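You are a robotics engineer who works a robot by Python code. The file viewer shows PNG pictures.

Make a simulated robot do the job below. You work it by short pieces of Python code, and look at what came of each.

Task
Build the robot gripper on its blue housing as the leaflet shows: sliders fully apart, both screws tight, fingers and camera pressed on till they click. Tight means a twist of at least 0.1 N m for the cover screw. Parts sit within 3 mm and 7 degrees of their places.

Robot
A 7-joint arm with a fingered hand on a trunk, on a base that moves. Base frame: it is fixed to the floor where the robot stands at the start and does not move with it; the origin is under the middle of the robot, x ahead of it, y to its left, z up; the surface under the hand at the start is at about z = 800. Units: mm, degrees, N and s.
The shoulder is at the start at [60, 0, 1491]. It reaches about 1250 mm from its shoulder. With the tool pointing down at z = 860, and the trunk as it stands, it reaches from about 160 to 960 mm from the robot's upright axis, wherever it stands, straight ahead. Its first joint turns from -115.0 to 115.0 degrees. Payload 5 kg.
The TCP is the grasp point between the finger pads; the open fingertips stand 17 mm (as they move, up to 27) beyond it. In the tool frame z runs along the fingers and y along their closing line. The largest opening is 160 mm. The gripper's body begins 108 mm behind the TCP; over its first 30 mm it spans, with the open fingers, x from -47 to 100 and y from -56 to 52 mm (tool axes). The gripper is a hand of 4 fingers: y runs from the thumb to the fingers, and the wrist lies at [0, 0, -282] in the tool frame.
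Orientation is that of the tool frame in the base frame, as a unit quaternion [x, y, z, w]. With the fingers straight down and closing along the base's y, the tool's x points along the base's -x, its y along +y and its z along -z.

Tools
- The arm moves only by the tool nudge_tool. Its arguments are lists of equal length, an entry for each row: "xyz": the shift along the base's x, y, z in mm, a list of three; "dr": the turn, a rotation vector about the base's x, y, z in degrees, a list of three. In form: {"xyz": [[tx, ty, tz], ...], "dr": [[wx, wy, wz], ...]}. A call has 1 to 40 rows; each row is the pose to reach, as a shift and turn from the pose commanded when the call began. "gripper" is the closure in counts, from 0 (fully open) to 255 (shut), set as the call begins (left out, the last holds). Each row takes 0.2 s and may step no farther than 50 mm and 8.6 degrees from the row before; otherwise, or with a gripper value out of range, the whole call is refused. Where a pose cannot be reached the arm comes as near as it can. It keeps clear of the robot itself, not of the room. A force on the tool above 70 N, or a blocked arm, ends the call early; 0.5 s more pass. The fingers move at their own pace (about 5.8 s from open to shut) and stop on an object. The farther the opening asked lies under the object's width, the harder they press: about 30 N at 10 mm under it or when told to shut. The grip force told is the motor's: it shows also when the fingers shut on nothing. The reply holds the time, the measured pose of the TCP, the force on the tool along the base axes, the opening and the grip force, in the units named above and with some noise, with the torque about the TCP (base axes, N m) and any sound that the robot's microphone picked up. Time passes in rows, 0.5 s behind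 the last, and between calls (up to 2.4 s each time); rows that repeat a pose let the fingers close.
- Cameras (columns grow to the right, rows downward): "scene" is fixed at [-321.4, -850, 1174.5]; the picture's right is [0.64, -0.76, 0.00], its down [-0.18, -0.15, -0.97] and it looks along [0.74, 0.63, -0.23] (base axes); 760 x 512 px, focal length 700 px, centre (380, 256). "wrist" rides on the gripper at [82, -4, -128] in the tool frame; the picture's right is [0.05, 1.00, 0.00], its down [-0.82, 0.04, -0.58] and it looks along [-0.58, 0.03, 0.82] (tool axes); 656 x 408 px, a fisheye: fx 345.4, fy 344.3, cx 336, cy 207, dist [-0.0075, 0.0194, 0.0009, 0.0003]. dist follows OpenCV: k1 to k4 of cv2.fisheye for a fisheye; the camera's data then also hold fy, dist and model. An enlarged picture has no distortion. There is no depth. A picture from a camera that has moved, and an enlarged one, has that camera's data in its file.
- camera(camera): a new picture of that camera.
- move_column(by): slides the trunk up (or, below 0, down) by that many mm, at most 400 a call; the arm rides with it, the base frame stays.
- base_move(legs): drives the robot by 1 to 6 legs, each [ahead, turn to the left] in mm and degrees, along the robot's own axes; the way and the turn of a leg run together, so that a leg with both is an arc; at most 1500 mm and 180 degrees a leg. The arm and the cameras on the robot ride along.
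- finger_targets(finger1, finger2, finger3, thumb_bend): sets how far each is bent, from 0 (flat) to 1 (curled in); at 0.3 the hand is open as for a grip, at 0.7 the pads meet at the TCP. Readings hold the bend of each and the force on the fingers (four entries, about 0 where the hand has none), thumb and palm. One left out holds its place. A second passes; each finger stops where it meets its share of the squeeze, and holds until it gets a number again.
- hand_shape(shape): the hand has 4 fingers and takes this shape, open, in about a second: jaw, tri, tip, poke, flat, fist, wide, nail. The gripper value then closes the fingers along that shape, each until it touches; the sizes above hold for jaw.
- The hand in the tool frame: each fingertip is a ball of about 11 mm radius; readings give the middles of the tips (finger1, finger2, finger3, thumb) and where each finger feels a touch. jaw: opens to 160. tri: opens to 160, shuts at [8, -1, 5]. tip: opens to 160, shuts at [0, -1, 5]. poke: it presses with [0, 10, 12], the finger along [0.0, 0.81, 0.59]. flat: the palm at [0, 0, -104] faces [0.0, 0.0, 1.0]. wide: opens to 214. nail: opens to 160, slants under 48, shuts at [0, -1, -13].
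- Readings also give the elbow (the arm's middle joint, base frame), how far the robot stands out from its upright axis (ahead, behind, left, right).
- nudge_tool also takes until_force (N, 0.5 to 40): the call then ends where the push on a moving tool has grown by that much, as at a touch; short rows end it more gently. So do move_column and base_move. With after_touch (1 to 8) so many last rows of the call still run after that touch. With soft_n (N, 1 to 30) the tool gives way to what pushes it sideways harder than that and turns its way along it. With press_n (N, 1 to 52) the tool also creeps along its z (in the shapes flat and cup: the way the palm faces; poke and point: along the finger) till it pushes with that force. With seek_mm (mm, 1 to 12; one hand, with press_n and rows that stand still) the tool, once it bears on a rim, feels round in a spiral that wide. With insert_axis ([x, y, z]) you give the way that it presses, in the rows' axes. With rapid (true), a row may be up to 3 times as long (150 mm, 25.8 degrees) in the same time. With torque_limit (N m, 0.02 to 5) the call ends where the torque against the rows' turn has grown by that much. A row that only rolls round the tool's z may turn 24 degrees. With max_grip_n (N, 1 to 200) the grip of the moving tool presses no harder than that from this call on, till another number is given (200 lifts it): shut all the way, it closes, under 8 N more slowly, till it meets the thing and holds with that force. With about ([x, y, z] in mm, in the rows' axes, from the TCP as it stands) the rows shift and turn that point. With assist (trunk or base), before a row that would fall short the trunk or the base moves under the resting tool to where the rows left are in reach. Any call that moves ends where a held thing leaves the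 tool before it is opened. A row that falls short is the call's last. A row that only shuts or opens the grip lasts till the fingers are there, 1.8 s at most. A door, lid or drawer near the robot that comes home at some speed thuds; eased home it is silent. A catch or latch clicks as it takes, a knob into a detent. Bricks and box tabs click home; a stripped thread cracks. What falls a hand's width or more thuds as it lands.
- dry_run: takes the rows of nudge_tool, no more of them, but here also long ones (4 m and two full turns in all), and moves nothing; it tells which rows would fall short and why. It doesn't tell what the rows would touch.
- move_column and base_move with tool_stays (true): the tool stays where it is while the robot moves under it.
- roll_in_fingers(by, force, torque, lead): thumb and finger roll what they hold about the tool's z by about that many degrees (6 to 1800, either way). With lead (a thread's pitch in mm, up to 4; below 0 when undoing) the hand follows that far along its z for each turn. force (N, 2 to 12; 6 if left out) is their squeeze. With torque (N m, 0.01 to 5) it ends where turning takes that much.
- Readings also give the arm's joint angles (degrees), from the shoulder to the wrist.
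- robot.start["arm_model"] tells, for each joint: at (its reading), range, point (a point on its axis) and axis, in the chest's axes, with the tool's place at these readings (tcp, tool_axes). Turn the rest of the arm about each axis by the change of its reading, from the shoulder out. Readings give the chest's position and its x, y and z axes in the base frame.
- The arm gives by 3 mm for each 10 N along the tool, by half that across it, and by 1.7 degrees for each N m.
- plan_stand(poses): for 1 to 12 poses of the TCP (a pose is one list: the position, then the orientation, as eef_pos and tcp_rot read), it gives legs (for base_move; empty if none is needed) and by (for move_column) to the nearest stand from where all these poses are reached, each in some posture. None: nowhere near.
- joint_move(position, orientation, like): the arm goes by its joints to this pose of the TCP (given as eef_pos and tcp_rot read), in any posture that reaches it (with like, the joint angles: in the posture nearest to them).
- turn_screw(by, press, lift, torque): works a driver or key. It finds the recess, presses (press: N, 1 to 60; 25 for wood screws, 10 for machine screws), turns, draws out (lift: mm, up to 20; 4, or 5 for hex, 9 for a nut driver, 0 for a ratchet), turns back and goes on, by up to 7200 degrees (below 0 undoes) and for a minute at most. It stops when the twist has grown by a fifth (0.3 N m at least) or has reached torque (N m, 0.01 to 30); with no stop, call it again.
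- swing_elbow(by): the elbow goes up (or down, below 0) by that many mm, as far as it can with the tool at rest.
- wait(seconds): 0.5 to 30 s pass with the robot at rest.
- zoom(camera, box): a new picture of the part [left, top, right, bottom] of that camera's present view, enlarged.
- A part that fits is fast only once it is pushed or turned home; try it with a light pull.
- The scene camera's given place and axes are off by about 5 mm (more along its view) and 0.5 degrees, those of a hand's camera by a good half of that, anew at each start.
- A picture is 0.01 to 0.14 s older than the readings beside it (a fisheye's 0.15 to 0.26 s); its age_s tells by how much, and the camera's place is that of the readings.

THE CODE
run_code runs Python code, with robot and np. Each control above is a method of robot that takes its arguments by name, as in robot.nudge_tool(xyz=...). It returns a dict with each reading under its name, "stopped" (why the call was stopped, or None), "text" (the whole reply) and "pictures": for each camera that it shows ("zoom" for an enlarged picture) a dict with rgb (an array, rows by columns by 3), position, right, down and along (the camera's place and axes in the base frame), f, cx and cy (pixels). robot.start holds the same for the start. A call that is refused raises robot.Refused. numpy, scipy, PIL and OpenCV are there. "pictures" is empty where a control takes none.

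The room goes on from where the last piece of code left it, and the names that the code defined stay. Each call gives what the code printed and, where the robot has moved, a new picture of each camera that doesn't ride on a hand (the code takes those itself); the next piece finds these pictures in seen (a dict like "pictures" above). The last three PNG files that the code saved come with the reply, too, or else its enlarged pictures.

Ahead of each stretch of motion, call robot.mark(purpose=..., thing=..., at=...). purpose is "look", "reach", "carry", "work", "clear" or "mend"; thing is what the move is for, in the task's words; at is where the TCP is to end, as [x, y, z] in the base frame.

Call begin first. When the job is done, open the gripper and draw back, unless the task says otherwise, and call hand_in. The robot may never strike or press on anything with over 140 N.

Request:
begin()

```text
The code runs in /workdir/runs/start0.
time: 0.0
eef_pos: [706.6, 298.0, 1171.4]
tcp_rot: [0.0, 1.0, 0.0, 0.001]
wrist_force: [0.4, 0.2, 0.1]
torque: [0.02, 0.0, -0.02]
finger_gap: 160.0
grasp_force: 0.1
shape: jaw
bend: [0.3, 0.3, 0.3, 0.3]
finger forces: [0.0, 0.1, 0.0, 0.1, 0.0, 0.1]
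fingertips: [[29.9, 89.6, 6.8], [0.5, 90.1, 7.3], [-30.9, 89.9, 7.4], [0.1, -91.5, 3.9]]
joint angles: [-32.0, 48.4, -10.3, 94.9, 12.6, 37.8, -74.9]
elbow: [403.9, 204.7, 1791.7]
trunk travel left (down, up): [-846.0, 144.0]
robot x, y, heading: [-1.2, -0.5, -0.1]
stands out: [771.0, 310.0, 399.0, 350.0]
chest position: [-1.1, 0.5, 1490.7]
chest axes: [[1.0, 0.0, -0.0001], [0.0, 1.0, -0.0002], [0.0001, 0.0002, 1.0]]
at 0 s; pictures: scene
```

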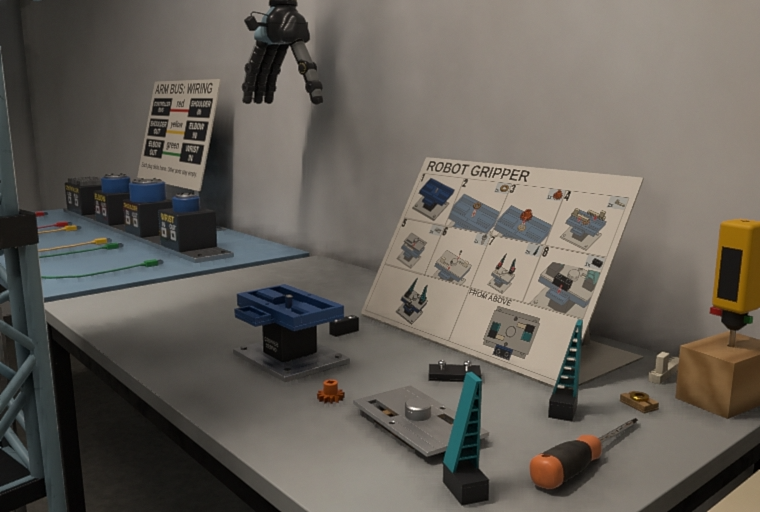

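```python
from PIL import Image
import cv2, json
print({k:(v if k not in('pictures',) else list(v.keys())) for k,v in robot.start.items()})
def save(p,name):
    Image.fromarray(p['rgb']).save(name)
def zoom(cam,box,name):
    r=robot.zoom(camera=cam,box=box)
    p=r['pictures']['zoom']; save(p,name); return p
z1=zoom('scene',[400,150,530,260],'a.png')
z2=zoom('scene',[510,170,640,280],'b.png')
z3=zoom('scene',[360,140,660,400],'c.png')
print(z1['rgb'].shape,{k:v for k,v in z1.items() if k!='rgb'})
```

```text
{'stopped': None, 'text': 'time: 0.0\neef_pos: [706.6, 298.0, 1171.4]\ntcp_rot: [0.0, 1.0, 0.0, 0.001]\nwrist_force: [0.4, 0.2, 0.1]\ntorque: [0.02, 0.0, -0.02]\nfinger_gap: 160.0\ngrasp_force: 0.1\nshape: jaw\nbend: [0.3, 0.3, 0.3, 0.3]\nfinger forces: [0.0, 0.1, 0.0, 0.1, 0.0, 0.1]\nfingertips: [[29.9, 89.6, 6.8], [0.5, 90.1, 7.3], [-30.9, 89.9, 7.4], [0.1, -91.5, 3.9]]\njoint angles: [-32.0, 48.4, -10.3, 94.9, 12.6, 37.8, -74.9]\nelbow: [403.9, 204.7, 1791.7]\ntrunk travel left (down, up): [-846.0, 144.0]\nrobot x, y, heading: [-1.2, -0.5, -0.1]\nstands out: [771.0, 310.0, 399.0, 350.0]\nchest position: [-1.1, 0.5, 1490.7]\nchest axes: [[1.0, 0.0, -0.0001], [0.0, 1.0, -0.0002], [0.0001, 0.0002, 1.0]]', 'time': 0.0, 'eef_pos': [706.6, 298.0, 1171.4], 'tcp_rot': [0.0, 1.0, 0.0, 0.001], 'wrist_force': [0.4, 0.2, 0.1], 'torque': [0.02, 0.0, -0.02], 'finger_gap': 160.0, 'grasp_force': 0.1, 'shape': 'jaw', 'bend': [0.3, 0.3, 0.3, 0.3], 'finger forces': [0.0, 0.1, 0.0, 0.1, 0.0, 0.1], 'fingertips': [[29.9, 89.6, 6.8], [0.5, 90.1, 7.3], [-30.9, 89.9, 7.4], [0.1, -91.5, 3.9]], 'joint angles': [-32.0, 48.4, -10.3, 94.9, 12.6, 37.8, -74.9], 'elbow': [403.9, 204.7, 1791.7], 'trunk travel left (down, up)': [-846.0, 144.0], 'robot x, y, heading': [-1.2, -0.5, -0.1], 'stands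 out': [771.0, 310.0, 399.0, 350.0], 'chest position': [-1.1, 0.5, 1490.7], 'chest axes': [[1.0, 0.0, -0.0001], [0.0, 1.0, -0.0002], [0.0001, 0.0002, 1.0]], 'pictures': ['scene', 'wrist'], 'arm_model': {'at': [-31.96, 48.35, -10.32, 94.94, 12.57, 37.85, -74.93], 'range': [[-112.0, 112.0], [-18.0, 155.0], [-147.0, 147.0], [2.0, 147.0], [-164.0, 164.0], [-115.0, 115.0], [-172.0, 172.0]], 'point': [[59.9, -0.3, -99.9], [59.9, -0.3, 0.1], [154.8, 58.9, 99.6], [404.4, 205.4, 300.2], [521.5, 246.7, 209.6], [707.2, 296.6, -37.8], [707.2, 296.6, -107.8]], 'axis': [[0.0001, 0.0002, -1.0], [-0.5293, 0.8484, 0.0001], [0.6339, 0.3953, 0.6647], [-0.4197, 0.8978, -0.1337], [0.5926, 0.1595, -0.7895], [-0.26, 0.9656, -0.0001], [0.0002, -0.0001, -1.0]], 'slides': [False, False, False, False, False, False, False], 'tcp': [707.2, 296.6, -319.5], 'tool_axes': [[-1.0, 0.0001, -0.0002], [0.0001, 1.0, -0.0001], [0.0002, -0.0001, -1.0]]}}
(512, 760, 3) {'position': array([-321.4, -850. , 1174.5]), 'right': array([ 0.6449, -0.7643,  0.    ]), 'down': array([-0.1794, -0.1513, -0.9721]), 'along': array([ 0.7429,  0.6269, -0.2347]), 'f': 3255.7, 'cx': -15.6, 'cy': 493.4, 'age_s': 0.052}
at 0 s; pictures: a.png, b.png, c.png
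```

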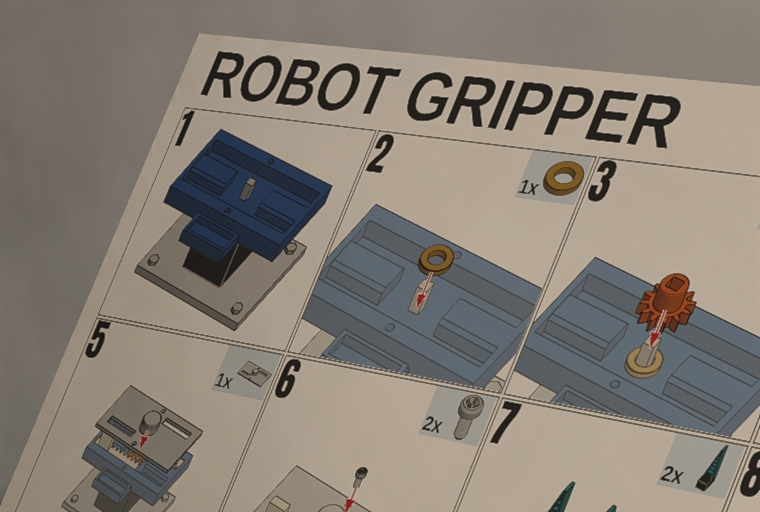

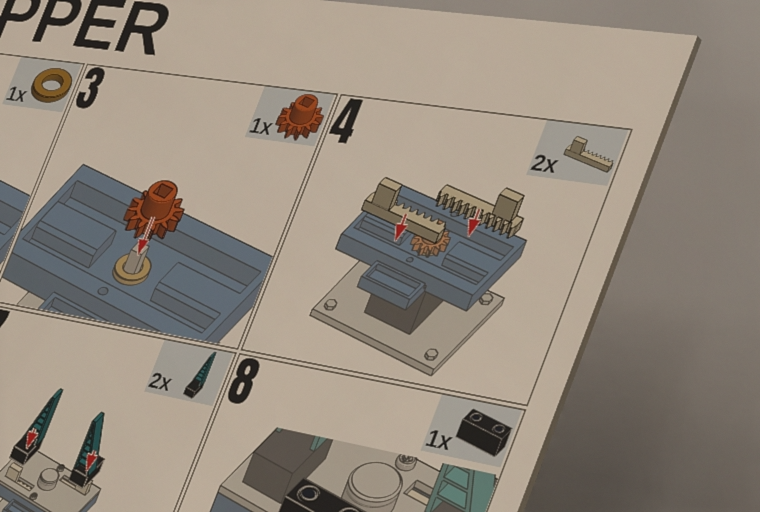

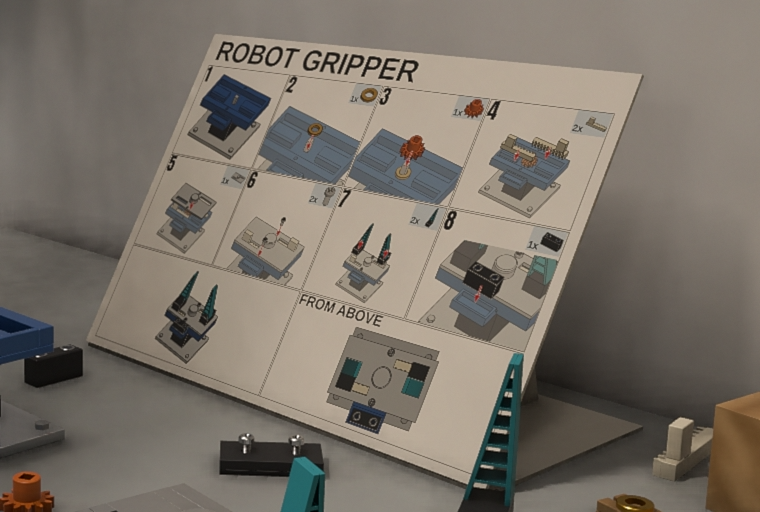

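```python
z1=zoom('scene',[380,210,490,295],'a.png')
z2=zoom('scene',[480,235,610,320],'b.png')
z3=zoom('scene',[450,285,580,372],'c.png')
```

```text
at 0 s; pictures: a.png, b.png, c.png
```

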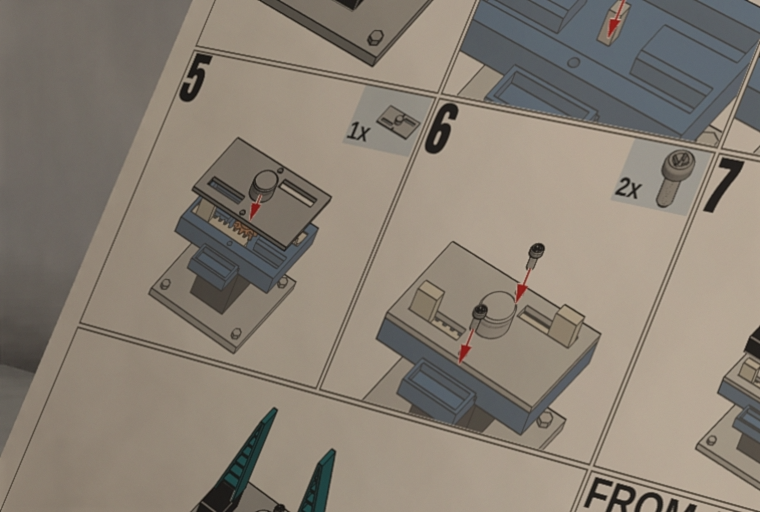

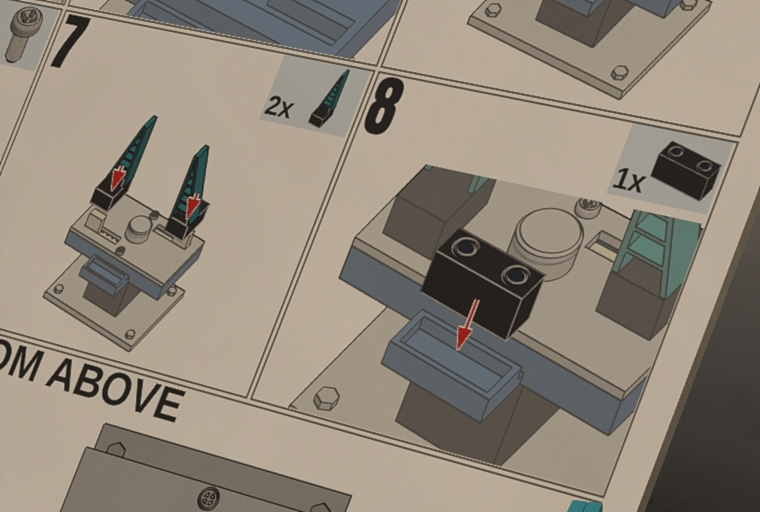

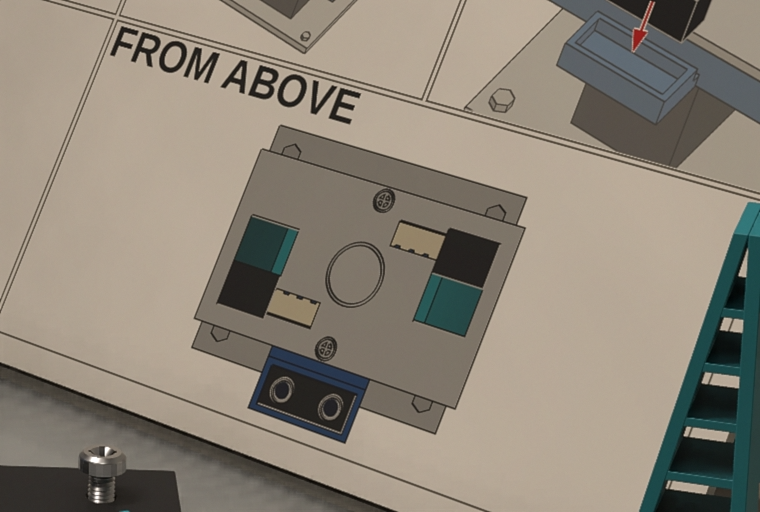

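```python
z1=zoom('scene',[225,275,375,385],'a.png')
z2=zoom('scene',[305,350,505,490],'b.png')
z3=zoom('scene',[600,330,740,430],'c.png')
```

```text
at 0 s; pictures: a.png, b.png, c.png
```

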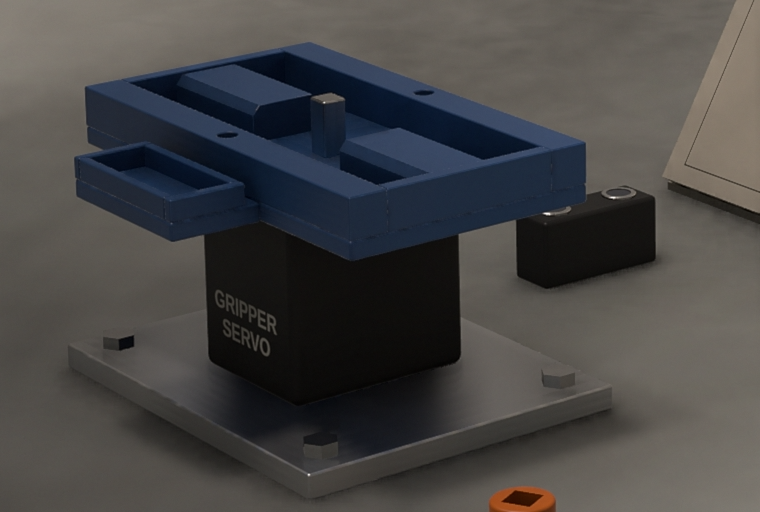

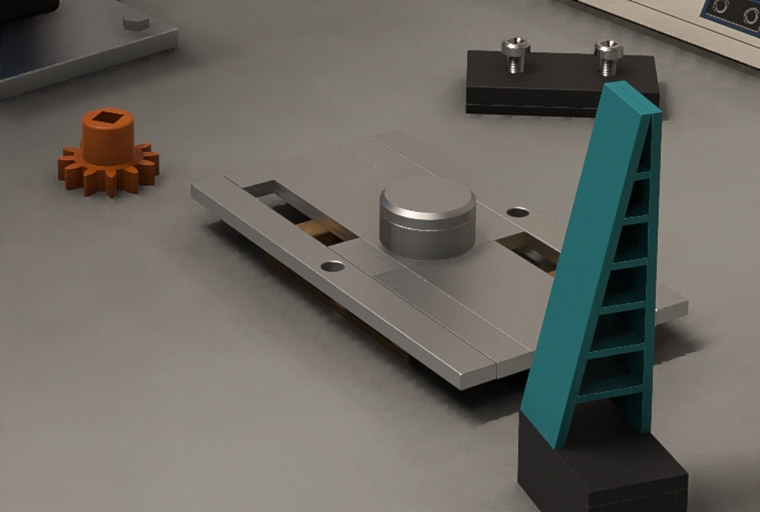

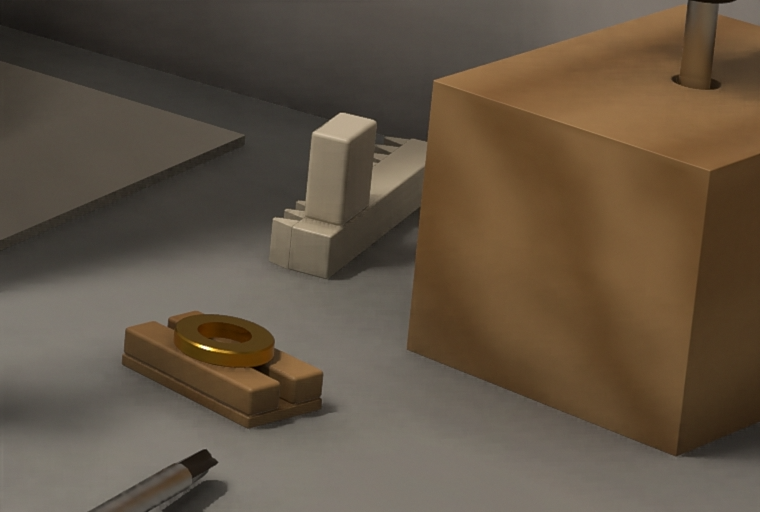

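```python
w=robot.camera(camera='wrist')['pictures']['wrist']; save(w,'a.png'); print({k:v for k,v in w.items() if k!='rgb'})
z2=zoom('scene',[420,300,660,512],'b.png')
z3=zoom('scene',[560,200,760,430],'c.png')
```

```text
{'position': array([ 625.5,  293.9, 1297.9]), 'right': array([-0.0515,  0.9987, -0.0012]), 'down': array([0.8147, 0.0427, 0.5783]), 'along': array([ 0.5775,  0.0289, -0.8159]), 'f': 345.4, 'cx': 336.0, 'cy': 207.0, 'fy': 344.3, 'dist': array([-0.0075,  0.0194,  0.0009,  0.0003]), 'model': 'fisheye', 'age_s': 0.238}
at 0 s; pictures: a.png, b.png, c.png
```

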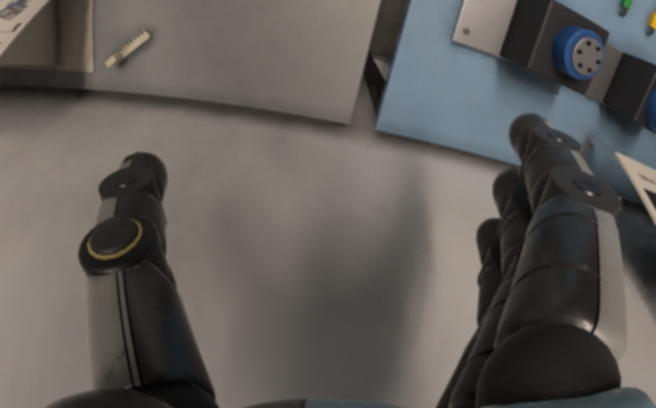

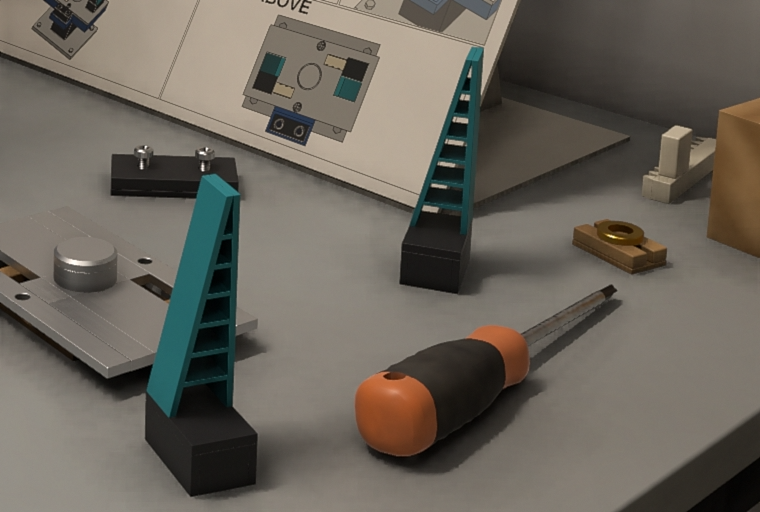

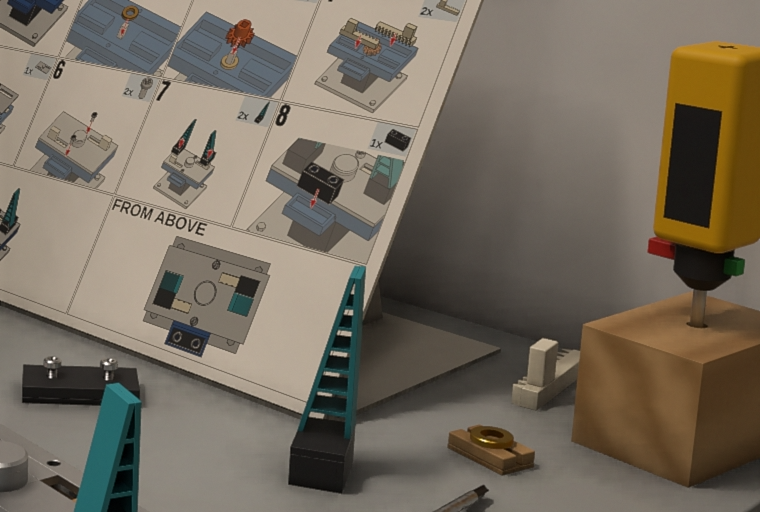

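```python
from scipy.spatial.transform import Rotation as Rot
np.set_printoptions(precision=2,suppress=True,linewidth=160)
def ray(p,u,v):
    if p.get('model')=='fisheye':
        K=np.array([[p['f'],0,p['cx']],[0,p['fy'],p['cy']],[0,0,1.]])
        x,y=cv2.fisheye.undistortPoints(np.array([[[u,v]]],float),K,np.array(p['dist'],float))[0,0]
    else:
        x=(u-p['cx'])/p['f']; y=(v-p['cy'])/p.get('fy',p['f'])
    d=np.array(p['along'])+x*np.array(p['right'])+y*np.array(p['down'])
    return np.array(p['position'],float),d/np.linalg.norm(d)
def onz(p,u,v,z):
    o,d=ray(p,u,v); return o+d*(z-o[2])/d[2]
def proj(p,P):
    P=np.atleast_2d(np.array(P,float))-np.array(p['position'])
    c=np.stack([P@np.array(p['right']),P@np.array(p['down']),P@np.array(p['along'])],1)
    if p.get('model')=='fisheye':
        K=np.array([[p['f'],0,p['cx']],[0,p['fy'],p['cy']],[0,0,1.]])
        return cv2.fisheye.distortPoints((c[:,:2]/c[:,2:]).reshape(-1,1,2),K,np.array(p['dist'],float)).reshape(-1,2)
    return np.stack([p['cx']+p['f']*c[:,0]/c[:,2],p['cy']+p.get('fy',p['f'])*c[:,1]/c[:,2]],1)
def tri(obs):
    A=np.zeros((3,3));b=np.zeros(3)
    R=[ray(*o) for o in obs]
    for o,d in R:
        M=np.eye(3)-np.outer(d,d);A+=M;b+=M@o
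    X=np.linalg.solve(A,b)
    return X,[round(float(np.linalg.norm(np.cross(X-o,d))),2) for o,d in R]
S=robot.start['pictures']['scene']
for n,(u,v) in dict(plate_near=(282,382),plate_left=(230,354),plate_right=(349,362),gear=(331,398),cover=(418,425),finger1=(467,495),finger2=(563,415),cam=(344,330),screws=(455,378),washer=(639,406),rack1=(660,380),block_near=(727,418),block_left=(677,398),sdriver=(547,480),leafL=(362,316),leafR=(560,388),leafback=(642,356),tableL=(45,305),tableBL=(310,256),tableR=(760,432)).items():
    print(n,onz(S,u,v,800))
for n,(u,v) in dict(rack2a=(108,65),rack2b=(148,35),tablecorner=(350,124),leaf=(93,71)).items(): print(n,onz(w,u,v,800))
z1=zoom('wrist',[60,0,200,94],'a.png'); print({k:v for k,v in z1.items() if k!='rgb'})
z2=zoom('scene',[385,270,445,330],'b.png')
z3=zoom('scene',[680,210,760,360],'c.png')
```

```text
plate_near [ 245.4  -204.16  800.  ]
plate_left [263.71 -72.91 800.  ]
plate_right [ 352.23 -224.69  800.  ]
gear [ 251.83 -286.8   800.  ]
cover [ 264.48 -412.28  800.  ]
finger1 [ 181.91 -532.78  800.  ]
finger2 [ 394.32 -527.37  800.  ]
cam [ 444.97 -128.57  800.  ]
screws [ 401.91 -369.59  800.  ]
washer [ 475.69 -586.79  800.  ]
rack1 [ 570.39 -579.36  800.  ]
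block_near [ 510.35 -676.76  800.  ]
block_left [ 528.34 -614.51  800.  ]
sdriver [ 254.36 -578.4   800.  ]
leafL [ 515.61 -104.03  800.  ]
leafR [ 462.27 -490.25  800.  ]
leafback [ 639.53 -530.29  800.  ]
tableL [199.89 364.96 800.  ]
tableBL [761.03 272.36 800.  ]
tableR [ 497.55 -714.33  800.  ]
rack2a [713.21 -74.2  800.  ]
rack2b [672.95  10.68 800.  ]
tablecorner [820.28 324.93 800.  ]
leaf [ 719.88 -108.77  800.  ]
{'position': array([ 625.5,  293.9, 1297.9]), 'right': array([-0.05,  1.  , -0.  ]), 'down': array([0.81, 0.04, 0.58]), 'along': array([ 0.58,  0.03, -0.82]), 'f': 841.9, 'cx': 1019.9, 'cy': 863.5, 'age_s': 0.238}
at 0 s; pictures: a.png, b.png, c.png
```

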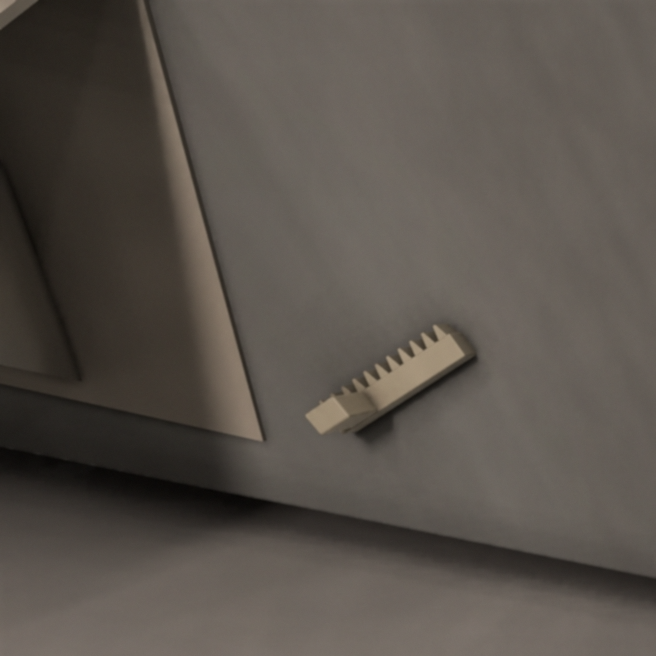

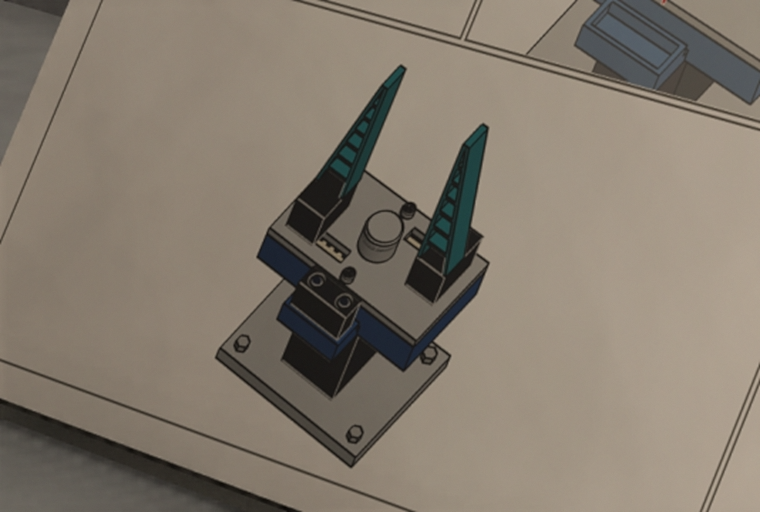

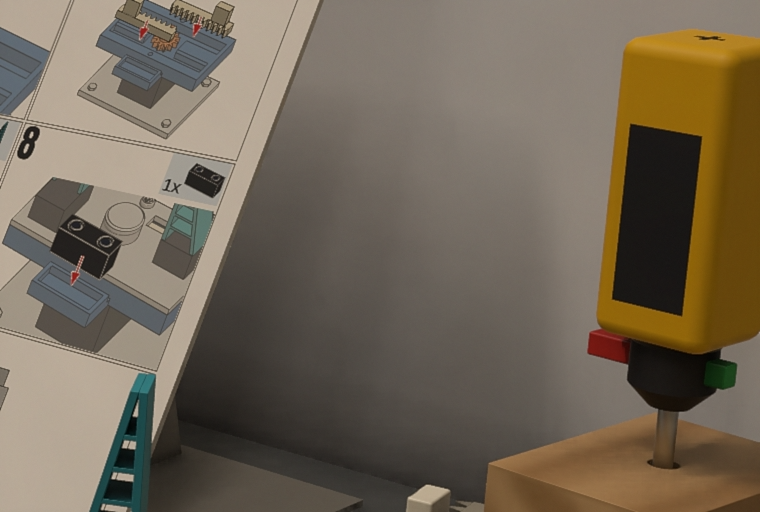

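```python
PICS={}
def Z(cam,box,key,show=True):
    r=robot.zoom(camera=cam,box=[int(round(b)) for b in box])
    p=r['pictures']['zoom']; p['cam']=cam; p['eef']=r.get('eef_pos'); p['rot']=r.get('tcp_rot'); PICS[key]=p
    if show: save(p,key+'.png')
    return p
def ZS(u,v,key,wd=126,show=True):
    h=wd*512/760
    u=min(max(u,wd/2),760-wd/2); v=min(max(v,h/2),512-h/2)
    return Z('scene',[u-wd/2,v-h/2,u+wd/2,v+h/2],key,show)
p=ZS(290,315,'s_house'); print(p['f'],p['eef'],p['rot'])
p=ZS(650,390,'s_washer')
p=ZS(310,375,'s_gear')
r=robot.camera(camera='wrist'); print(r['text']); print(r.keys())
```

```text
4219.0 None None
taken
dict_keys(['stopped', 'text', 'taken', 'pictures'])
at 0 s; pictures: s_house.png, s_washer.png, s_gear.png
```

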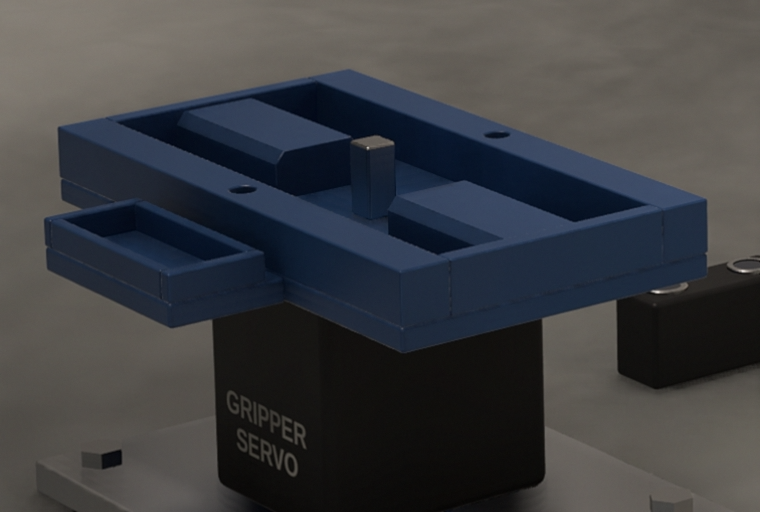

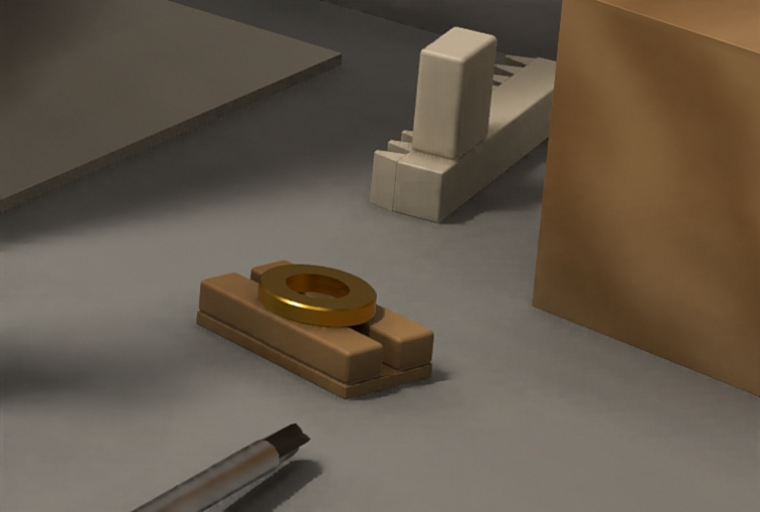

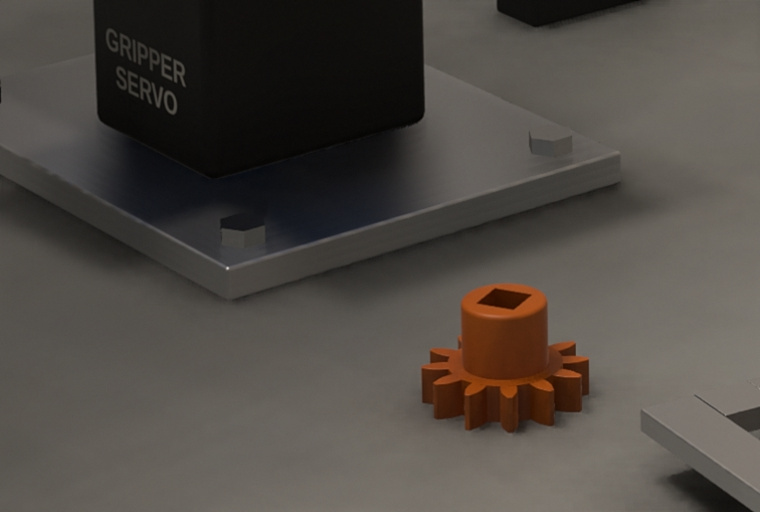

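```python
def height(p,u,v,xy):
    o,d=ray(p,u,v); t=np.dot(np.array(xy)[:2]-o[:2],d[:2])/np.dot(d[:2],d[:2]); return o+t*d
p=PICS['s_gear']
a=onz(p,230,300,800); b=onz(p,620,180,800); print(a,b,np.linalg.norm(a-b),np.degrees(np.arctan2(*(b-a)[1::-1])),height(p,228,268,a))
g=onz(p,505,400,800); print('gear',g,height(p,505,365,g),height(p,504,300,g), 'dia',168/4219*np.dot(g-S['position'],S['along']),86/4219*np.dot(g-S['position'],S['along']))
p=PICS['s_house']
for z in (870,875,880):
    c=[onz(p,*q,z) for q in [(58,127),(350,69),(707,199),(402,269)]]
    print(z,np.mean(c,0),[np.linalg.norm(c[i]-c[i-1]) for i in range(4)],np.degrees(np.arctan2(*(c[2]-c[3])[1::-1])),np.degrees(np.arctan2(*(c[0]-c[3])[1::-1])))
p=PICS['s_washer']
c=[onz(p,*q,800) for q in [(197,322),(346,398),(431,375)]]; print(c,np.linalg.norm(c[0]-c[1]),np.linalg.norm(c[2]-c[1]),np.degrees(np.arctan2(*(c[2]-c[1])[1::-1])),np.degrees(np.arctan2(*(c[0]-c[1])[1::-1])))
m=(c[0]+c[2])/2; print(m,height(p,348,355,c[1]),height(p,318,286,m),118/4219*np.dot(m-S['position'],S['along']))
print('driver top',height(S,745,222,(555,-655)), 'leaf top',height(S,643,177,(580,-510)),height(S,426,157,(630,-120)),'finger',height(S,580,320,(400,-535)),height(S,475,375,(195,-525)))
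```

```text
[ 247.38 -208.01  800.  ] [ 351.84 -226.56  800.  ] 106.09082758313109 -10.069640196349381 [ 247.24 -207.88  807.45]
gear [ 249.79 -288.31  800.  ] [ 249.88 -288.4   807.74] [ 249.91 -288.42  822.03] dia 34.41866528768473 17.619078659171947
870 [ 347.39 -109.78  870.  ] [np.float64(149.8796141864119), np.float64(85.15253984111314), np.float64(150.72811143685166), np.float64(84.26854982903743)] -11.690172254931943 81.9706544595772
875 [ 336.41 -121.93  875.  ] [np.float64(147.41853677776803), np.float64(83.75430437574188), np.float64(148.25310139683765), np.float64(82.88482979900382)] -11.690172254931921 81.97065445957725
880 [ 325.43 -134.09  880.  ] [np.float64(144.95745936912414), np.float64(82.35606891037064), np.float64(145.77809135682372), np.float64(81.50110976897037)] -11.69017225493196 81.97065445957728
[array([ 474.31, -563.5 ,  800.  ]), array([ 459.73, -599.09,  800.  ]), array([ 480.63, -608.29,  800.  ])] 38.46217561899408 22.839930028847483 -23.772970389894788 67.72282041631897
[ 477.47 -585.9   800.  ] [ 459.61 -598.72  809.06] [ 477.46 -585.85  813.47] 23.687878651165196
driver top [ 556.11 -660.13 1023.33] leaf top [ 586.41 -528.07 1061.74] [ 643.45 -138.23 1058.91] finger [ 400.93 -537.14  917.85] [ 196.77 -527.84  915.36]
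at 0 s; pictures: none, as the robot has not moved
```

```python
p=ZS(283,58,'s_hand',wd=170)
def quat(psi): return (Rot.from_euler('z',psi,degrees=True)*Rot.from_quat([0,1,0,0])).as_quat()
P0=np.array(robot.start['eef_pos'])
for psi in (20,35,50,66,-270,-294):
    n=20
    xyz=[list((np.array([477,-586,900])-P0)*(i+1)/n) for i in range(n)]
    dr=[[0,0,psi*(i+1)/n] for i in range(n)]
    try:
        r=robot.dry_run(xyz=xyz,dr=dr); print(psi,r['text'])
    except Exception as e: print(psi,e)
print(r.keys())
```

```text
20 every row is in reach
fingertips at the last pose, as now bent (base frame): [[419.0, -513.0, 893.0], [447.0, -503.0, 893.0], [475.0, -492.0, 893.0], [509.0, -674.0, 896.0]]
35 every row is in reach
fingertips at the last pose, as now bent (base frame): [[402.0, -531.0, 893.0], [426.0, -513.0, 893.0], [451.0, -496.0, 893.0], [531.0, -662.0, 896.0]]
50 every row is in reach
fingertips at the last pose, as now bent (base frame): [[390.0, -552.0, 893.0], [409.0, -529.0, 893.0], [428.0, -506.0, 893.0], [548.0, -646.0, 896.0]]
66 every row is in reach
fingertips at the last pose, as now bent (base frame): [[383.0, -578.0, 893.0], [396.0, -551.0, 893.0], [408.0, -523.0, 893.0], [562.0, -625.0, 896.0]]
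-270 every row is in reach
fingertips at the last pose, as now bent (base frame): [[388.0, -617.0, 893.0], [388.0, -587.0, 893.0], [388.0, -557.0, 893.0], [570.0, -587.0, 896.0]]
-294 every row is in reach
fingertips at the last pose, as now bent (base frame): [[383.0, -578.0, 893.0], [396.0, -551.0, 893.0], [408.0, -523.0, 893.0], [562.0, -625.0, 896.0]]
dict_keys(['stopped', 'text', 'every row is in reach', 'fingertips at the last pose, as now bent (base frame)', 'pictures'])
at 0 s; pictures: scene, s_hand.png
```

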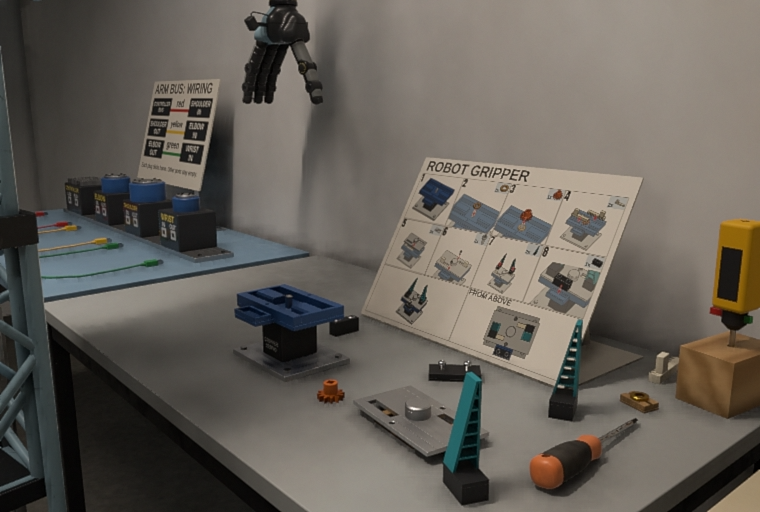

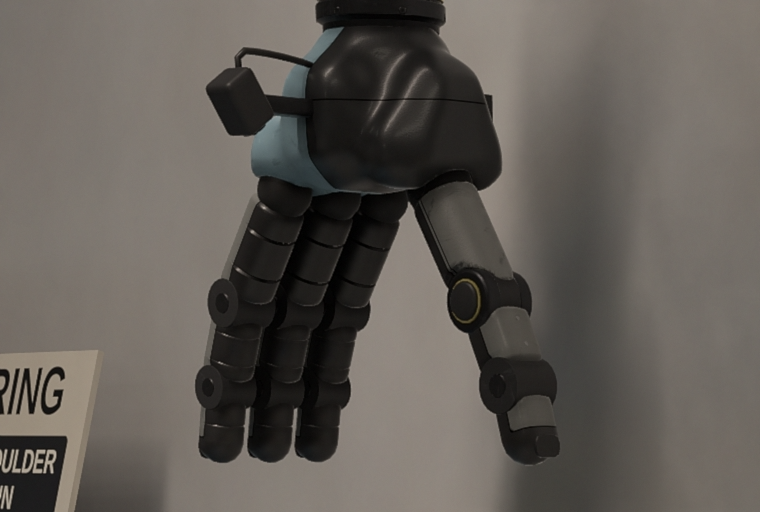

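```python
from scipy.interpolate import CubicSpline, PchipInterpolator
R0=Rot.from_quat([0,1,0,0])
def Rpsi(psi): return Rot.from_euler('z',psi,degrees=True)*R0
class St: pass
st=St(); st.p=np.array([706.6,298.0,1171.2]); st.R=R0; st.psi=0.; st.last=robot.start
LOG=[]
def psi_of(R):
    y=R.as_matrix()[:,1]; a=np.degrees(np.arctan2(y[1],y[0]))-90
    return st.psi+((a-st.psi+180)%360-180)
def rep(r,full=False):
    st.last=r; LOG.append({k:v for k,v in r.items() if k!='pictures'})
    if full: print(r['text']); return
    R=Rot.from_quat(r['tcp_rot'])
    known={'stopped','text','time','eef_pos','tcp_rot','wrist_force','torque','finger_gap','grasp_force','shape','bend','finger forces','fingertips','joint angles','elbow','trunk travel left (down, up)','robot x, y, heading','stands out','chest position','chest axes','pictures'}
    print('t',r['time'],'pos',r['eef_pos'],'cmd',st.p,'psi %.1f'%psi_of(R),'zax',np.round(R.as_matrix()[:,2],3).tolist(),'F',r['wrist_force'],'T',r['torque'],'gap',r['finger_gap'],'grip',r['grasp_force'],'ff',r['finger forces'],'stop',r['stopped'],{k:v for k,v in r.items() if k not in known})
def sync(r=None):
    r=r or st.last; st.p=np.array(r['eef_pos'],float); st.R=Rot.from_quat(r['tcp_rot']); st.psi=psi_of(st.R)
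def plan(pts,psi=None,R=None,step=35,astep=7.5,rwin=(0,1),nmin=2):
    P=np.vstack([st.p]+[np.array(q,float) for q in pts])
    d=np.r_[0,np.cumsum(np.maximum(np.linalg.norm(np.diff(P,axis=0),axis=1),1e-6))]
    cs=PchipInterpolator(d/d[-1],P)
    if R is None:
        if psi is None: rv=np.zeros(3); dpsi=0; Rt=st.R
        else: Rt=Rpsi(psi); dpsi=psi-st.psi
    else:
        Rt=R; dpsi=(psi if psi is not None else psi_of(R))-st.psi
    rest=(Rot.from_euler('z',-dpsi,degrees=True)*Rt*st.R.inv()).as_rotvec()
    for n in range(nmin,200):
        t=np.arange(1,n+1)/n
        a=min(0.5,2.5/n)
        s=np.where(t<a,t*t/(2*a),np.where(t>1-a,1-a-(1-t)**2/(2*a),t-a/2))/(1-a)
        X=cs(s); sr=np.clip((s-rwin[0])/(rwin[1]-rwin[0]),0,1)
        Rs=[Rot.from_euler('z',dpsi*k,degrees=True)*Rot.from_rotvec(rest*k) for k in sr]
        dx=np.linalg.norm(np.diff(np.vstack([st.p,X]),axis=0),axis=1).max()
        Rl=[Rot.identity()]+Rs
        da=max(np.degrees((Rl[i+1]*Rl[i].inv()).magnitude()) for i in range(n))
        if dx<=step and da<=astep: break
    return X,Rs,Rt,dpsi
def go(*pts,psi=None,R=None,step=35,astep=7.5,rwin=(0,1),hold=0,dry=False,nmin=2,quiet=False,**kw):
    X,Rs,Rt,dpsi=plan(pts,psi,R,step,astep,rwin,nmin)
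    xyz=[list(map(float,x-st.p)) for x in X]; dr=[list(map(float,q.as_rotvec(degrees=True))) for q in Rs]
    xyz+= [xyz[-1]]*hold; dr+=[dr[-1]]*hold
    assert len(xyz)<=40,len(xyz)
    if dry:
        r=robot.dry_run(xyz=xyz,dr=dr); print(len(xyz),r['text']); return r
    r=robot.nudge_tool(xyz=xyz,dr=dr,**kw)
    st.p=X[-1].copy(); st.R=Rt; st.psi+=dpsi
    if r['stopped'] or 'press_n' in kw or 'soft_n' in kw or np.linalg.norm(st.p-r['eef_pos'])>4:
        st.p=np.array(r['eef_pos'],float)
        if np.degrees((Rot.from_quat(r['tcp_rot'])*st.R.inv()).magnitude())>1: sync(r)
        print('[resync]')
    if quiet: st.last=r
    else: rep(r)
    return r
def G(gap): return int(round(255*(1-gap/160)))
def W(key,show=True):
    p=robot.camera(camera='wrist')['pictures']['wrist']; p['cam']='wrist'; p['eef']=st.last['eef_pos']; p['rot']=st.last['tcp_rot']; PICS[key]=p
    if show: Image.fromarray(p['rgb']).resize((1312,816),Image.BICUBIC).save(key+'.png')
    return p
def ZW(P,key,wd=110,show=True):
    p0=robot.camera(camera='wrist')['pictures']['wrist']
    u,v=proj(p0,P)[0] if len(P)==3 else P
    u=min(max(u,wd/2),656-wd/2); v=min(max(v,wd/2),408-wd/2)
    p=Z('wrist',[u-wd/2,v-wd/2,u+wd/2,v+wd/2],key,show); p['eef']=st.last['eef_pos']; p['rot']=st.last['tcp_rot']; return p
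def ZP(P,key,wd=126,show=True):
    u,v=proj(S,P)[0]; p=ZS(u,v,key,wd,show); p['eef']=st.last['eef_pos']; p['rot']=st.last['tcp_rot']; return p
W('w0',False); ZW([693,-32,810],'w0_rack2',70,False)
robot.mark(purpose='reach',thing='washer',at=[477,-586,812])
r=robot.hand_shape(shape='nail'); rep(r)
r=go([630,50,1150],psi=-75,gripper=G(36)); print(r['fingertips'],r['joint angles'],list(r['pictures']))
W('wA')
```

```text
t 0.9 pos [706.7, 297.9, 1171.4] cmd [ 706.6  298.  1171.2] psi 0.0 zax [0.002, 0.0, -1.0] F [-0.1, -0.5, -0.2] T [0.01, -0.03, -0.02] gap 160.0 grip 0.1 ff [0.1, 0.0, 0.0, 0.1, 0.1, 0.0] stop None {}
t 4.0 pos [631.0, 50.1, 1150.1] cmd [ 630.   50. 1150.] psi -75.0 zax [-0.002, 0.001, -1.0] F [0.1, 0.2, -0.4] T [0.06, 0.01, -0.03] gap 35.9 grip 0.0 ff [0.1, 0.0, 0.0, 0.0, 0.1, 0.0] stop None {"joints allow a turn about the tool's z of": [240.0, -220.0]}
[[30.3, 125.2, -15.5], [0.3, 28.2, -11.9], [-30.9, 126.0, -17.0], [-0.2, -31.4, -13.8]] [-23.6, 43.3, -22.8, 116.9, 36.2, 26.9, -41.7] []
at 4 s; pictures: scene, wA.png
```

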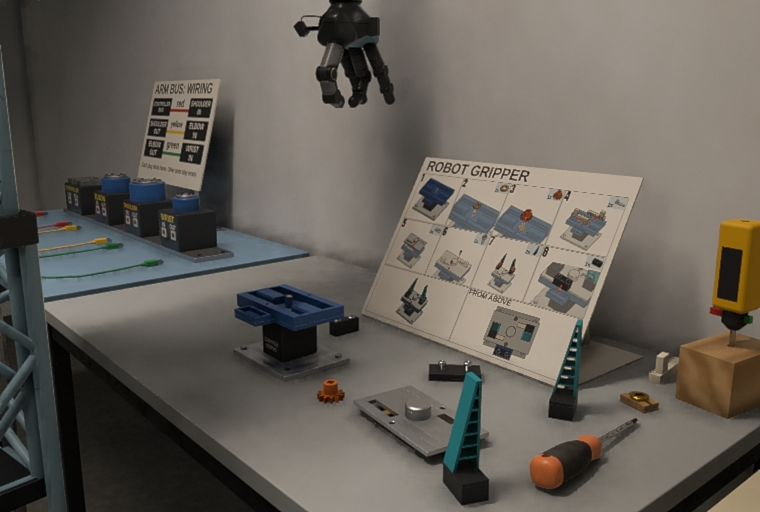

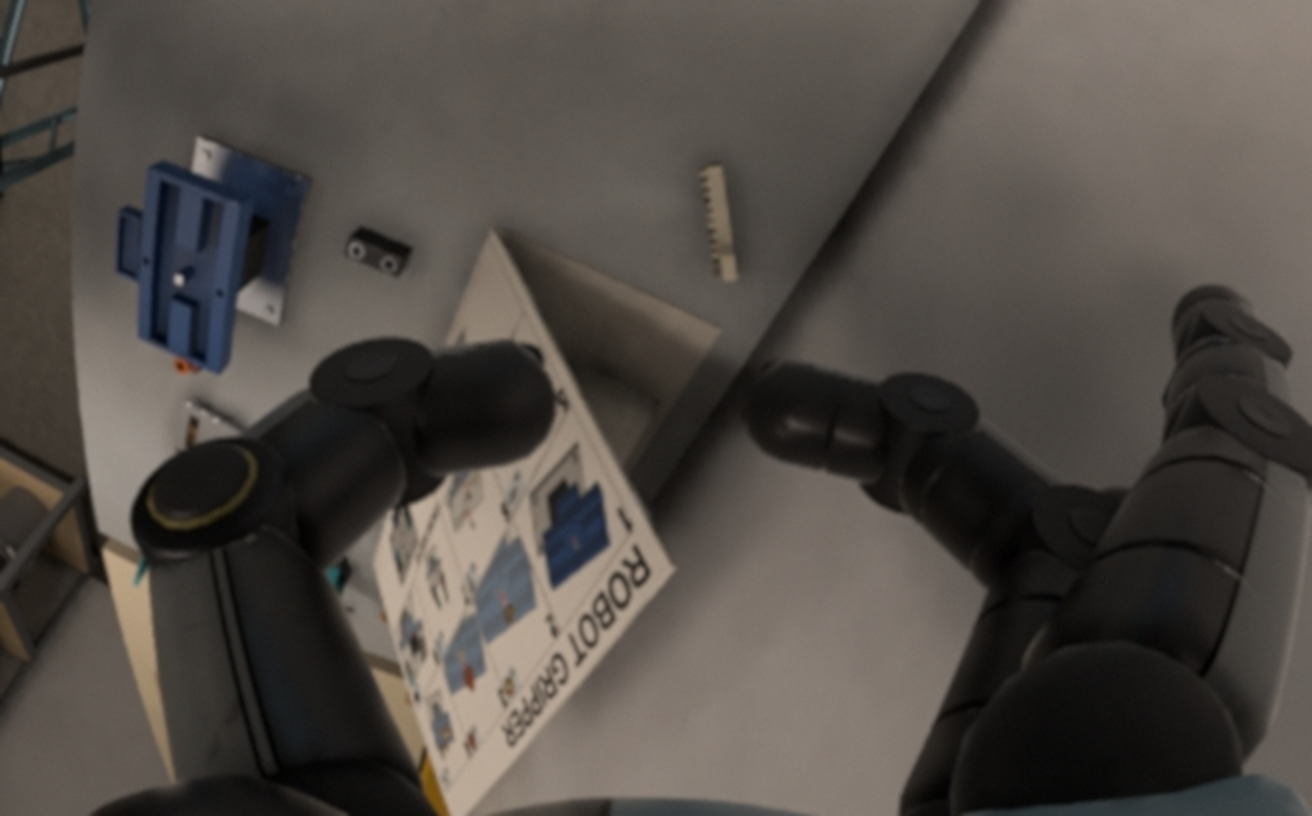

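```python
ZW([105,128],'wA_house',130); ZW([358,112],'wA_rack2',80); ZP([640,50,1200],'sA_hand',170)
ZW([200,122],'wA_cam',110,False)
```

```text
at 4 s; pictures: wA_house.png, wA_rack2.png, sA_hand.png
```

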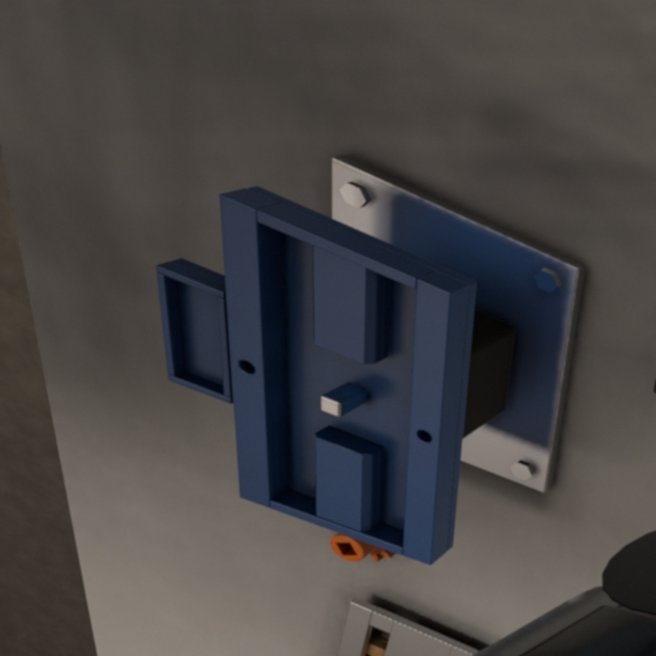

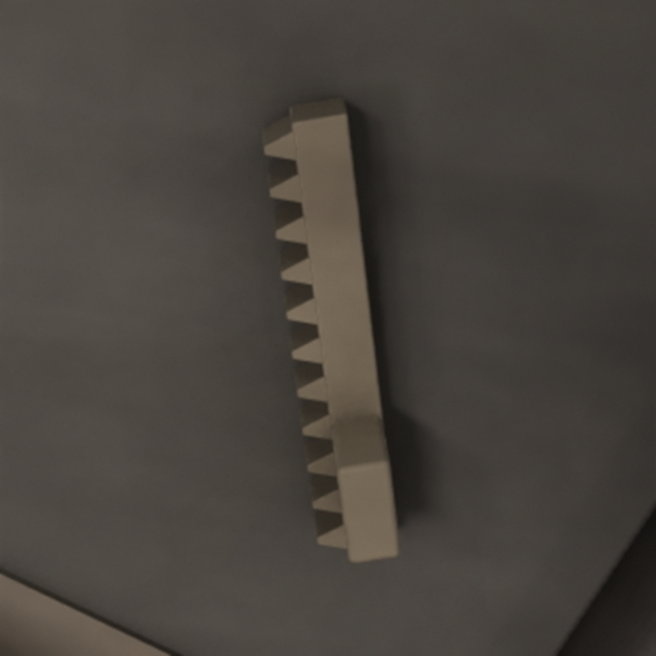

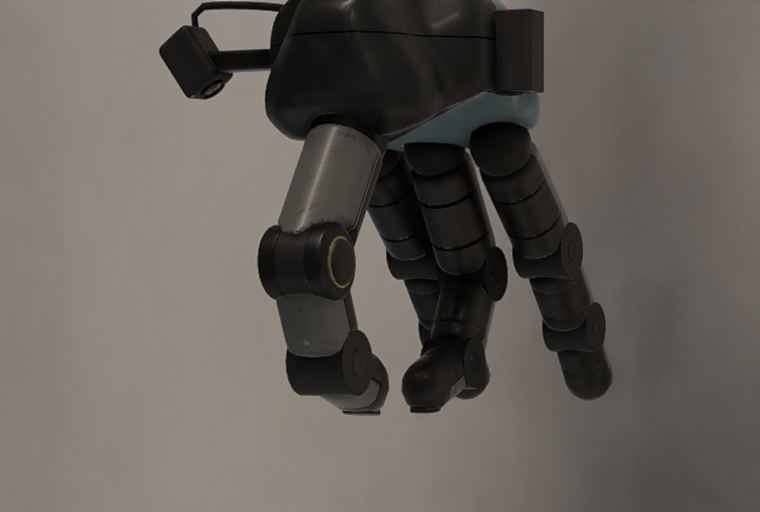

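```python
ZW([325,200],'wA_tips',200); ZP([631,50,1160],'sA_tips',70); save(PICS['wA_cam'],'wA_cam.png')
print(st.last['text'])
```

```text
time: 4.0
eef_pos: [631.0, 50.1, 1150.1]
tcp_rot: [0.609, 0.793, 0.0, -0.001]
wrist_force: [0.1, 0.2, -0.4]
torque: [0.06, 0.01, -0.03]
finger_gap: 35.9
grasp_force: 0.0
shape: nail
bend: [0.0, 0.66, 0.0, 0.51]
finger forces: [0.1, 0.0, 0.0, 0.0, 0.1, 0.0]
fingertips: [[30.3, 125.2, -15.5], [0.3, 28.2, -11.9], [-30.9, 126.0, -17.0], [-0.2, -31.4, -13.8]]
joint angles: [-23.6, 43.3, -22.8, 116.9, 36.2, 26.9, -41.7]
elbow: [407.8, 132.1, 1825.4]
joints allow a turn about the tool's z of: [240.0, -220.0]
trunk travel left (down, up): [-846.0, 144.0]
robot x, y, heading: [-1.2, -0.5, -0.1]
stands out: [778.0, 310.0, 350.0, 350.0]
chest position: [-1.1, 0.1, 1491.1]
chest axes: [[1.0, 0.0, -0.0001], [0.0, 1.0, 0.0001], [0.0001, -0.0001, 1.0]]
at 4 s; pictures: wA_tips.png, sA_tips.png, wA_cam.png
```

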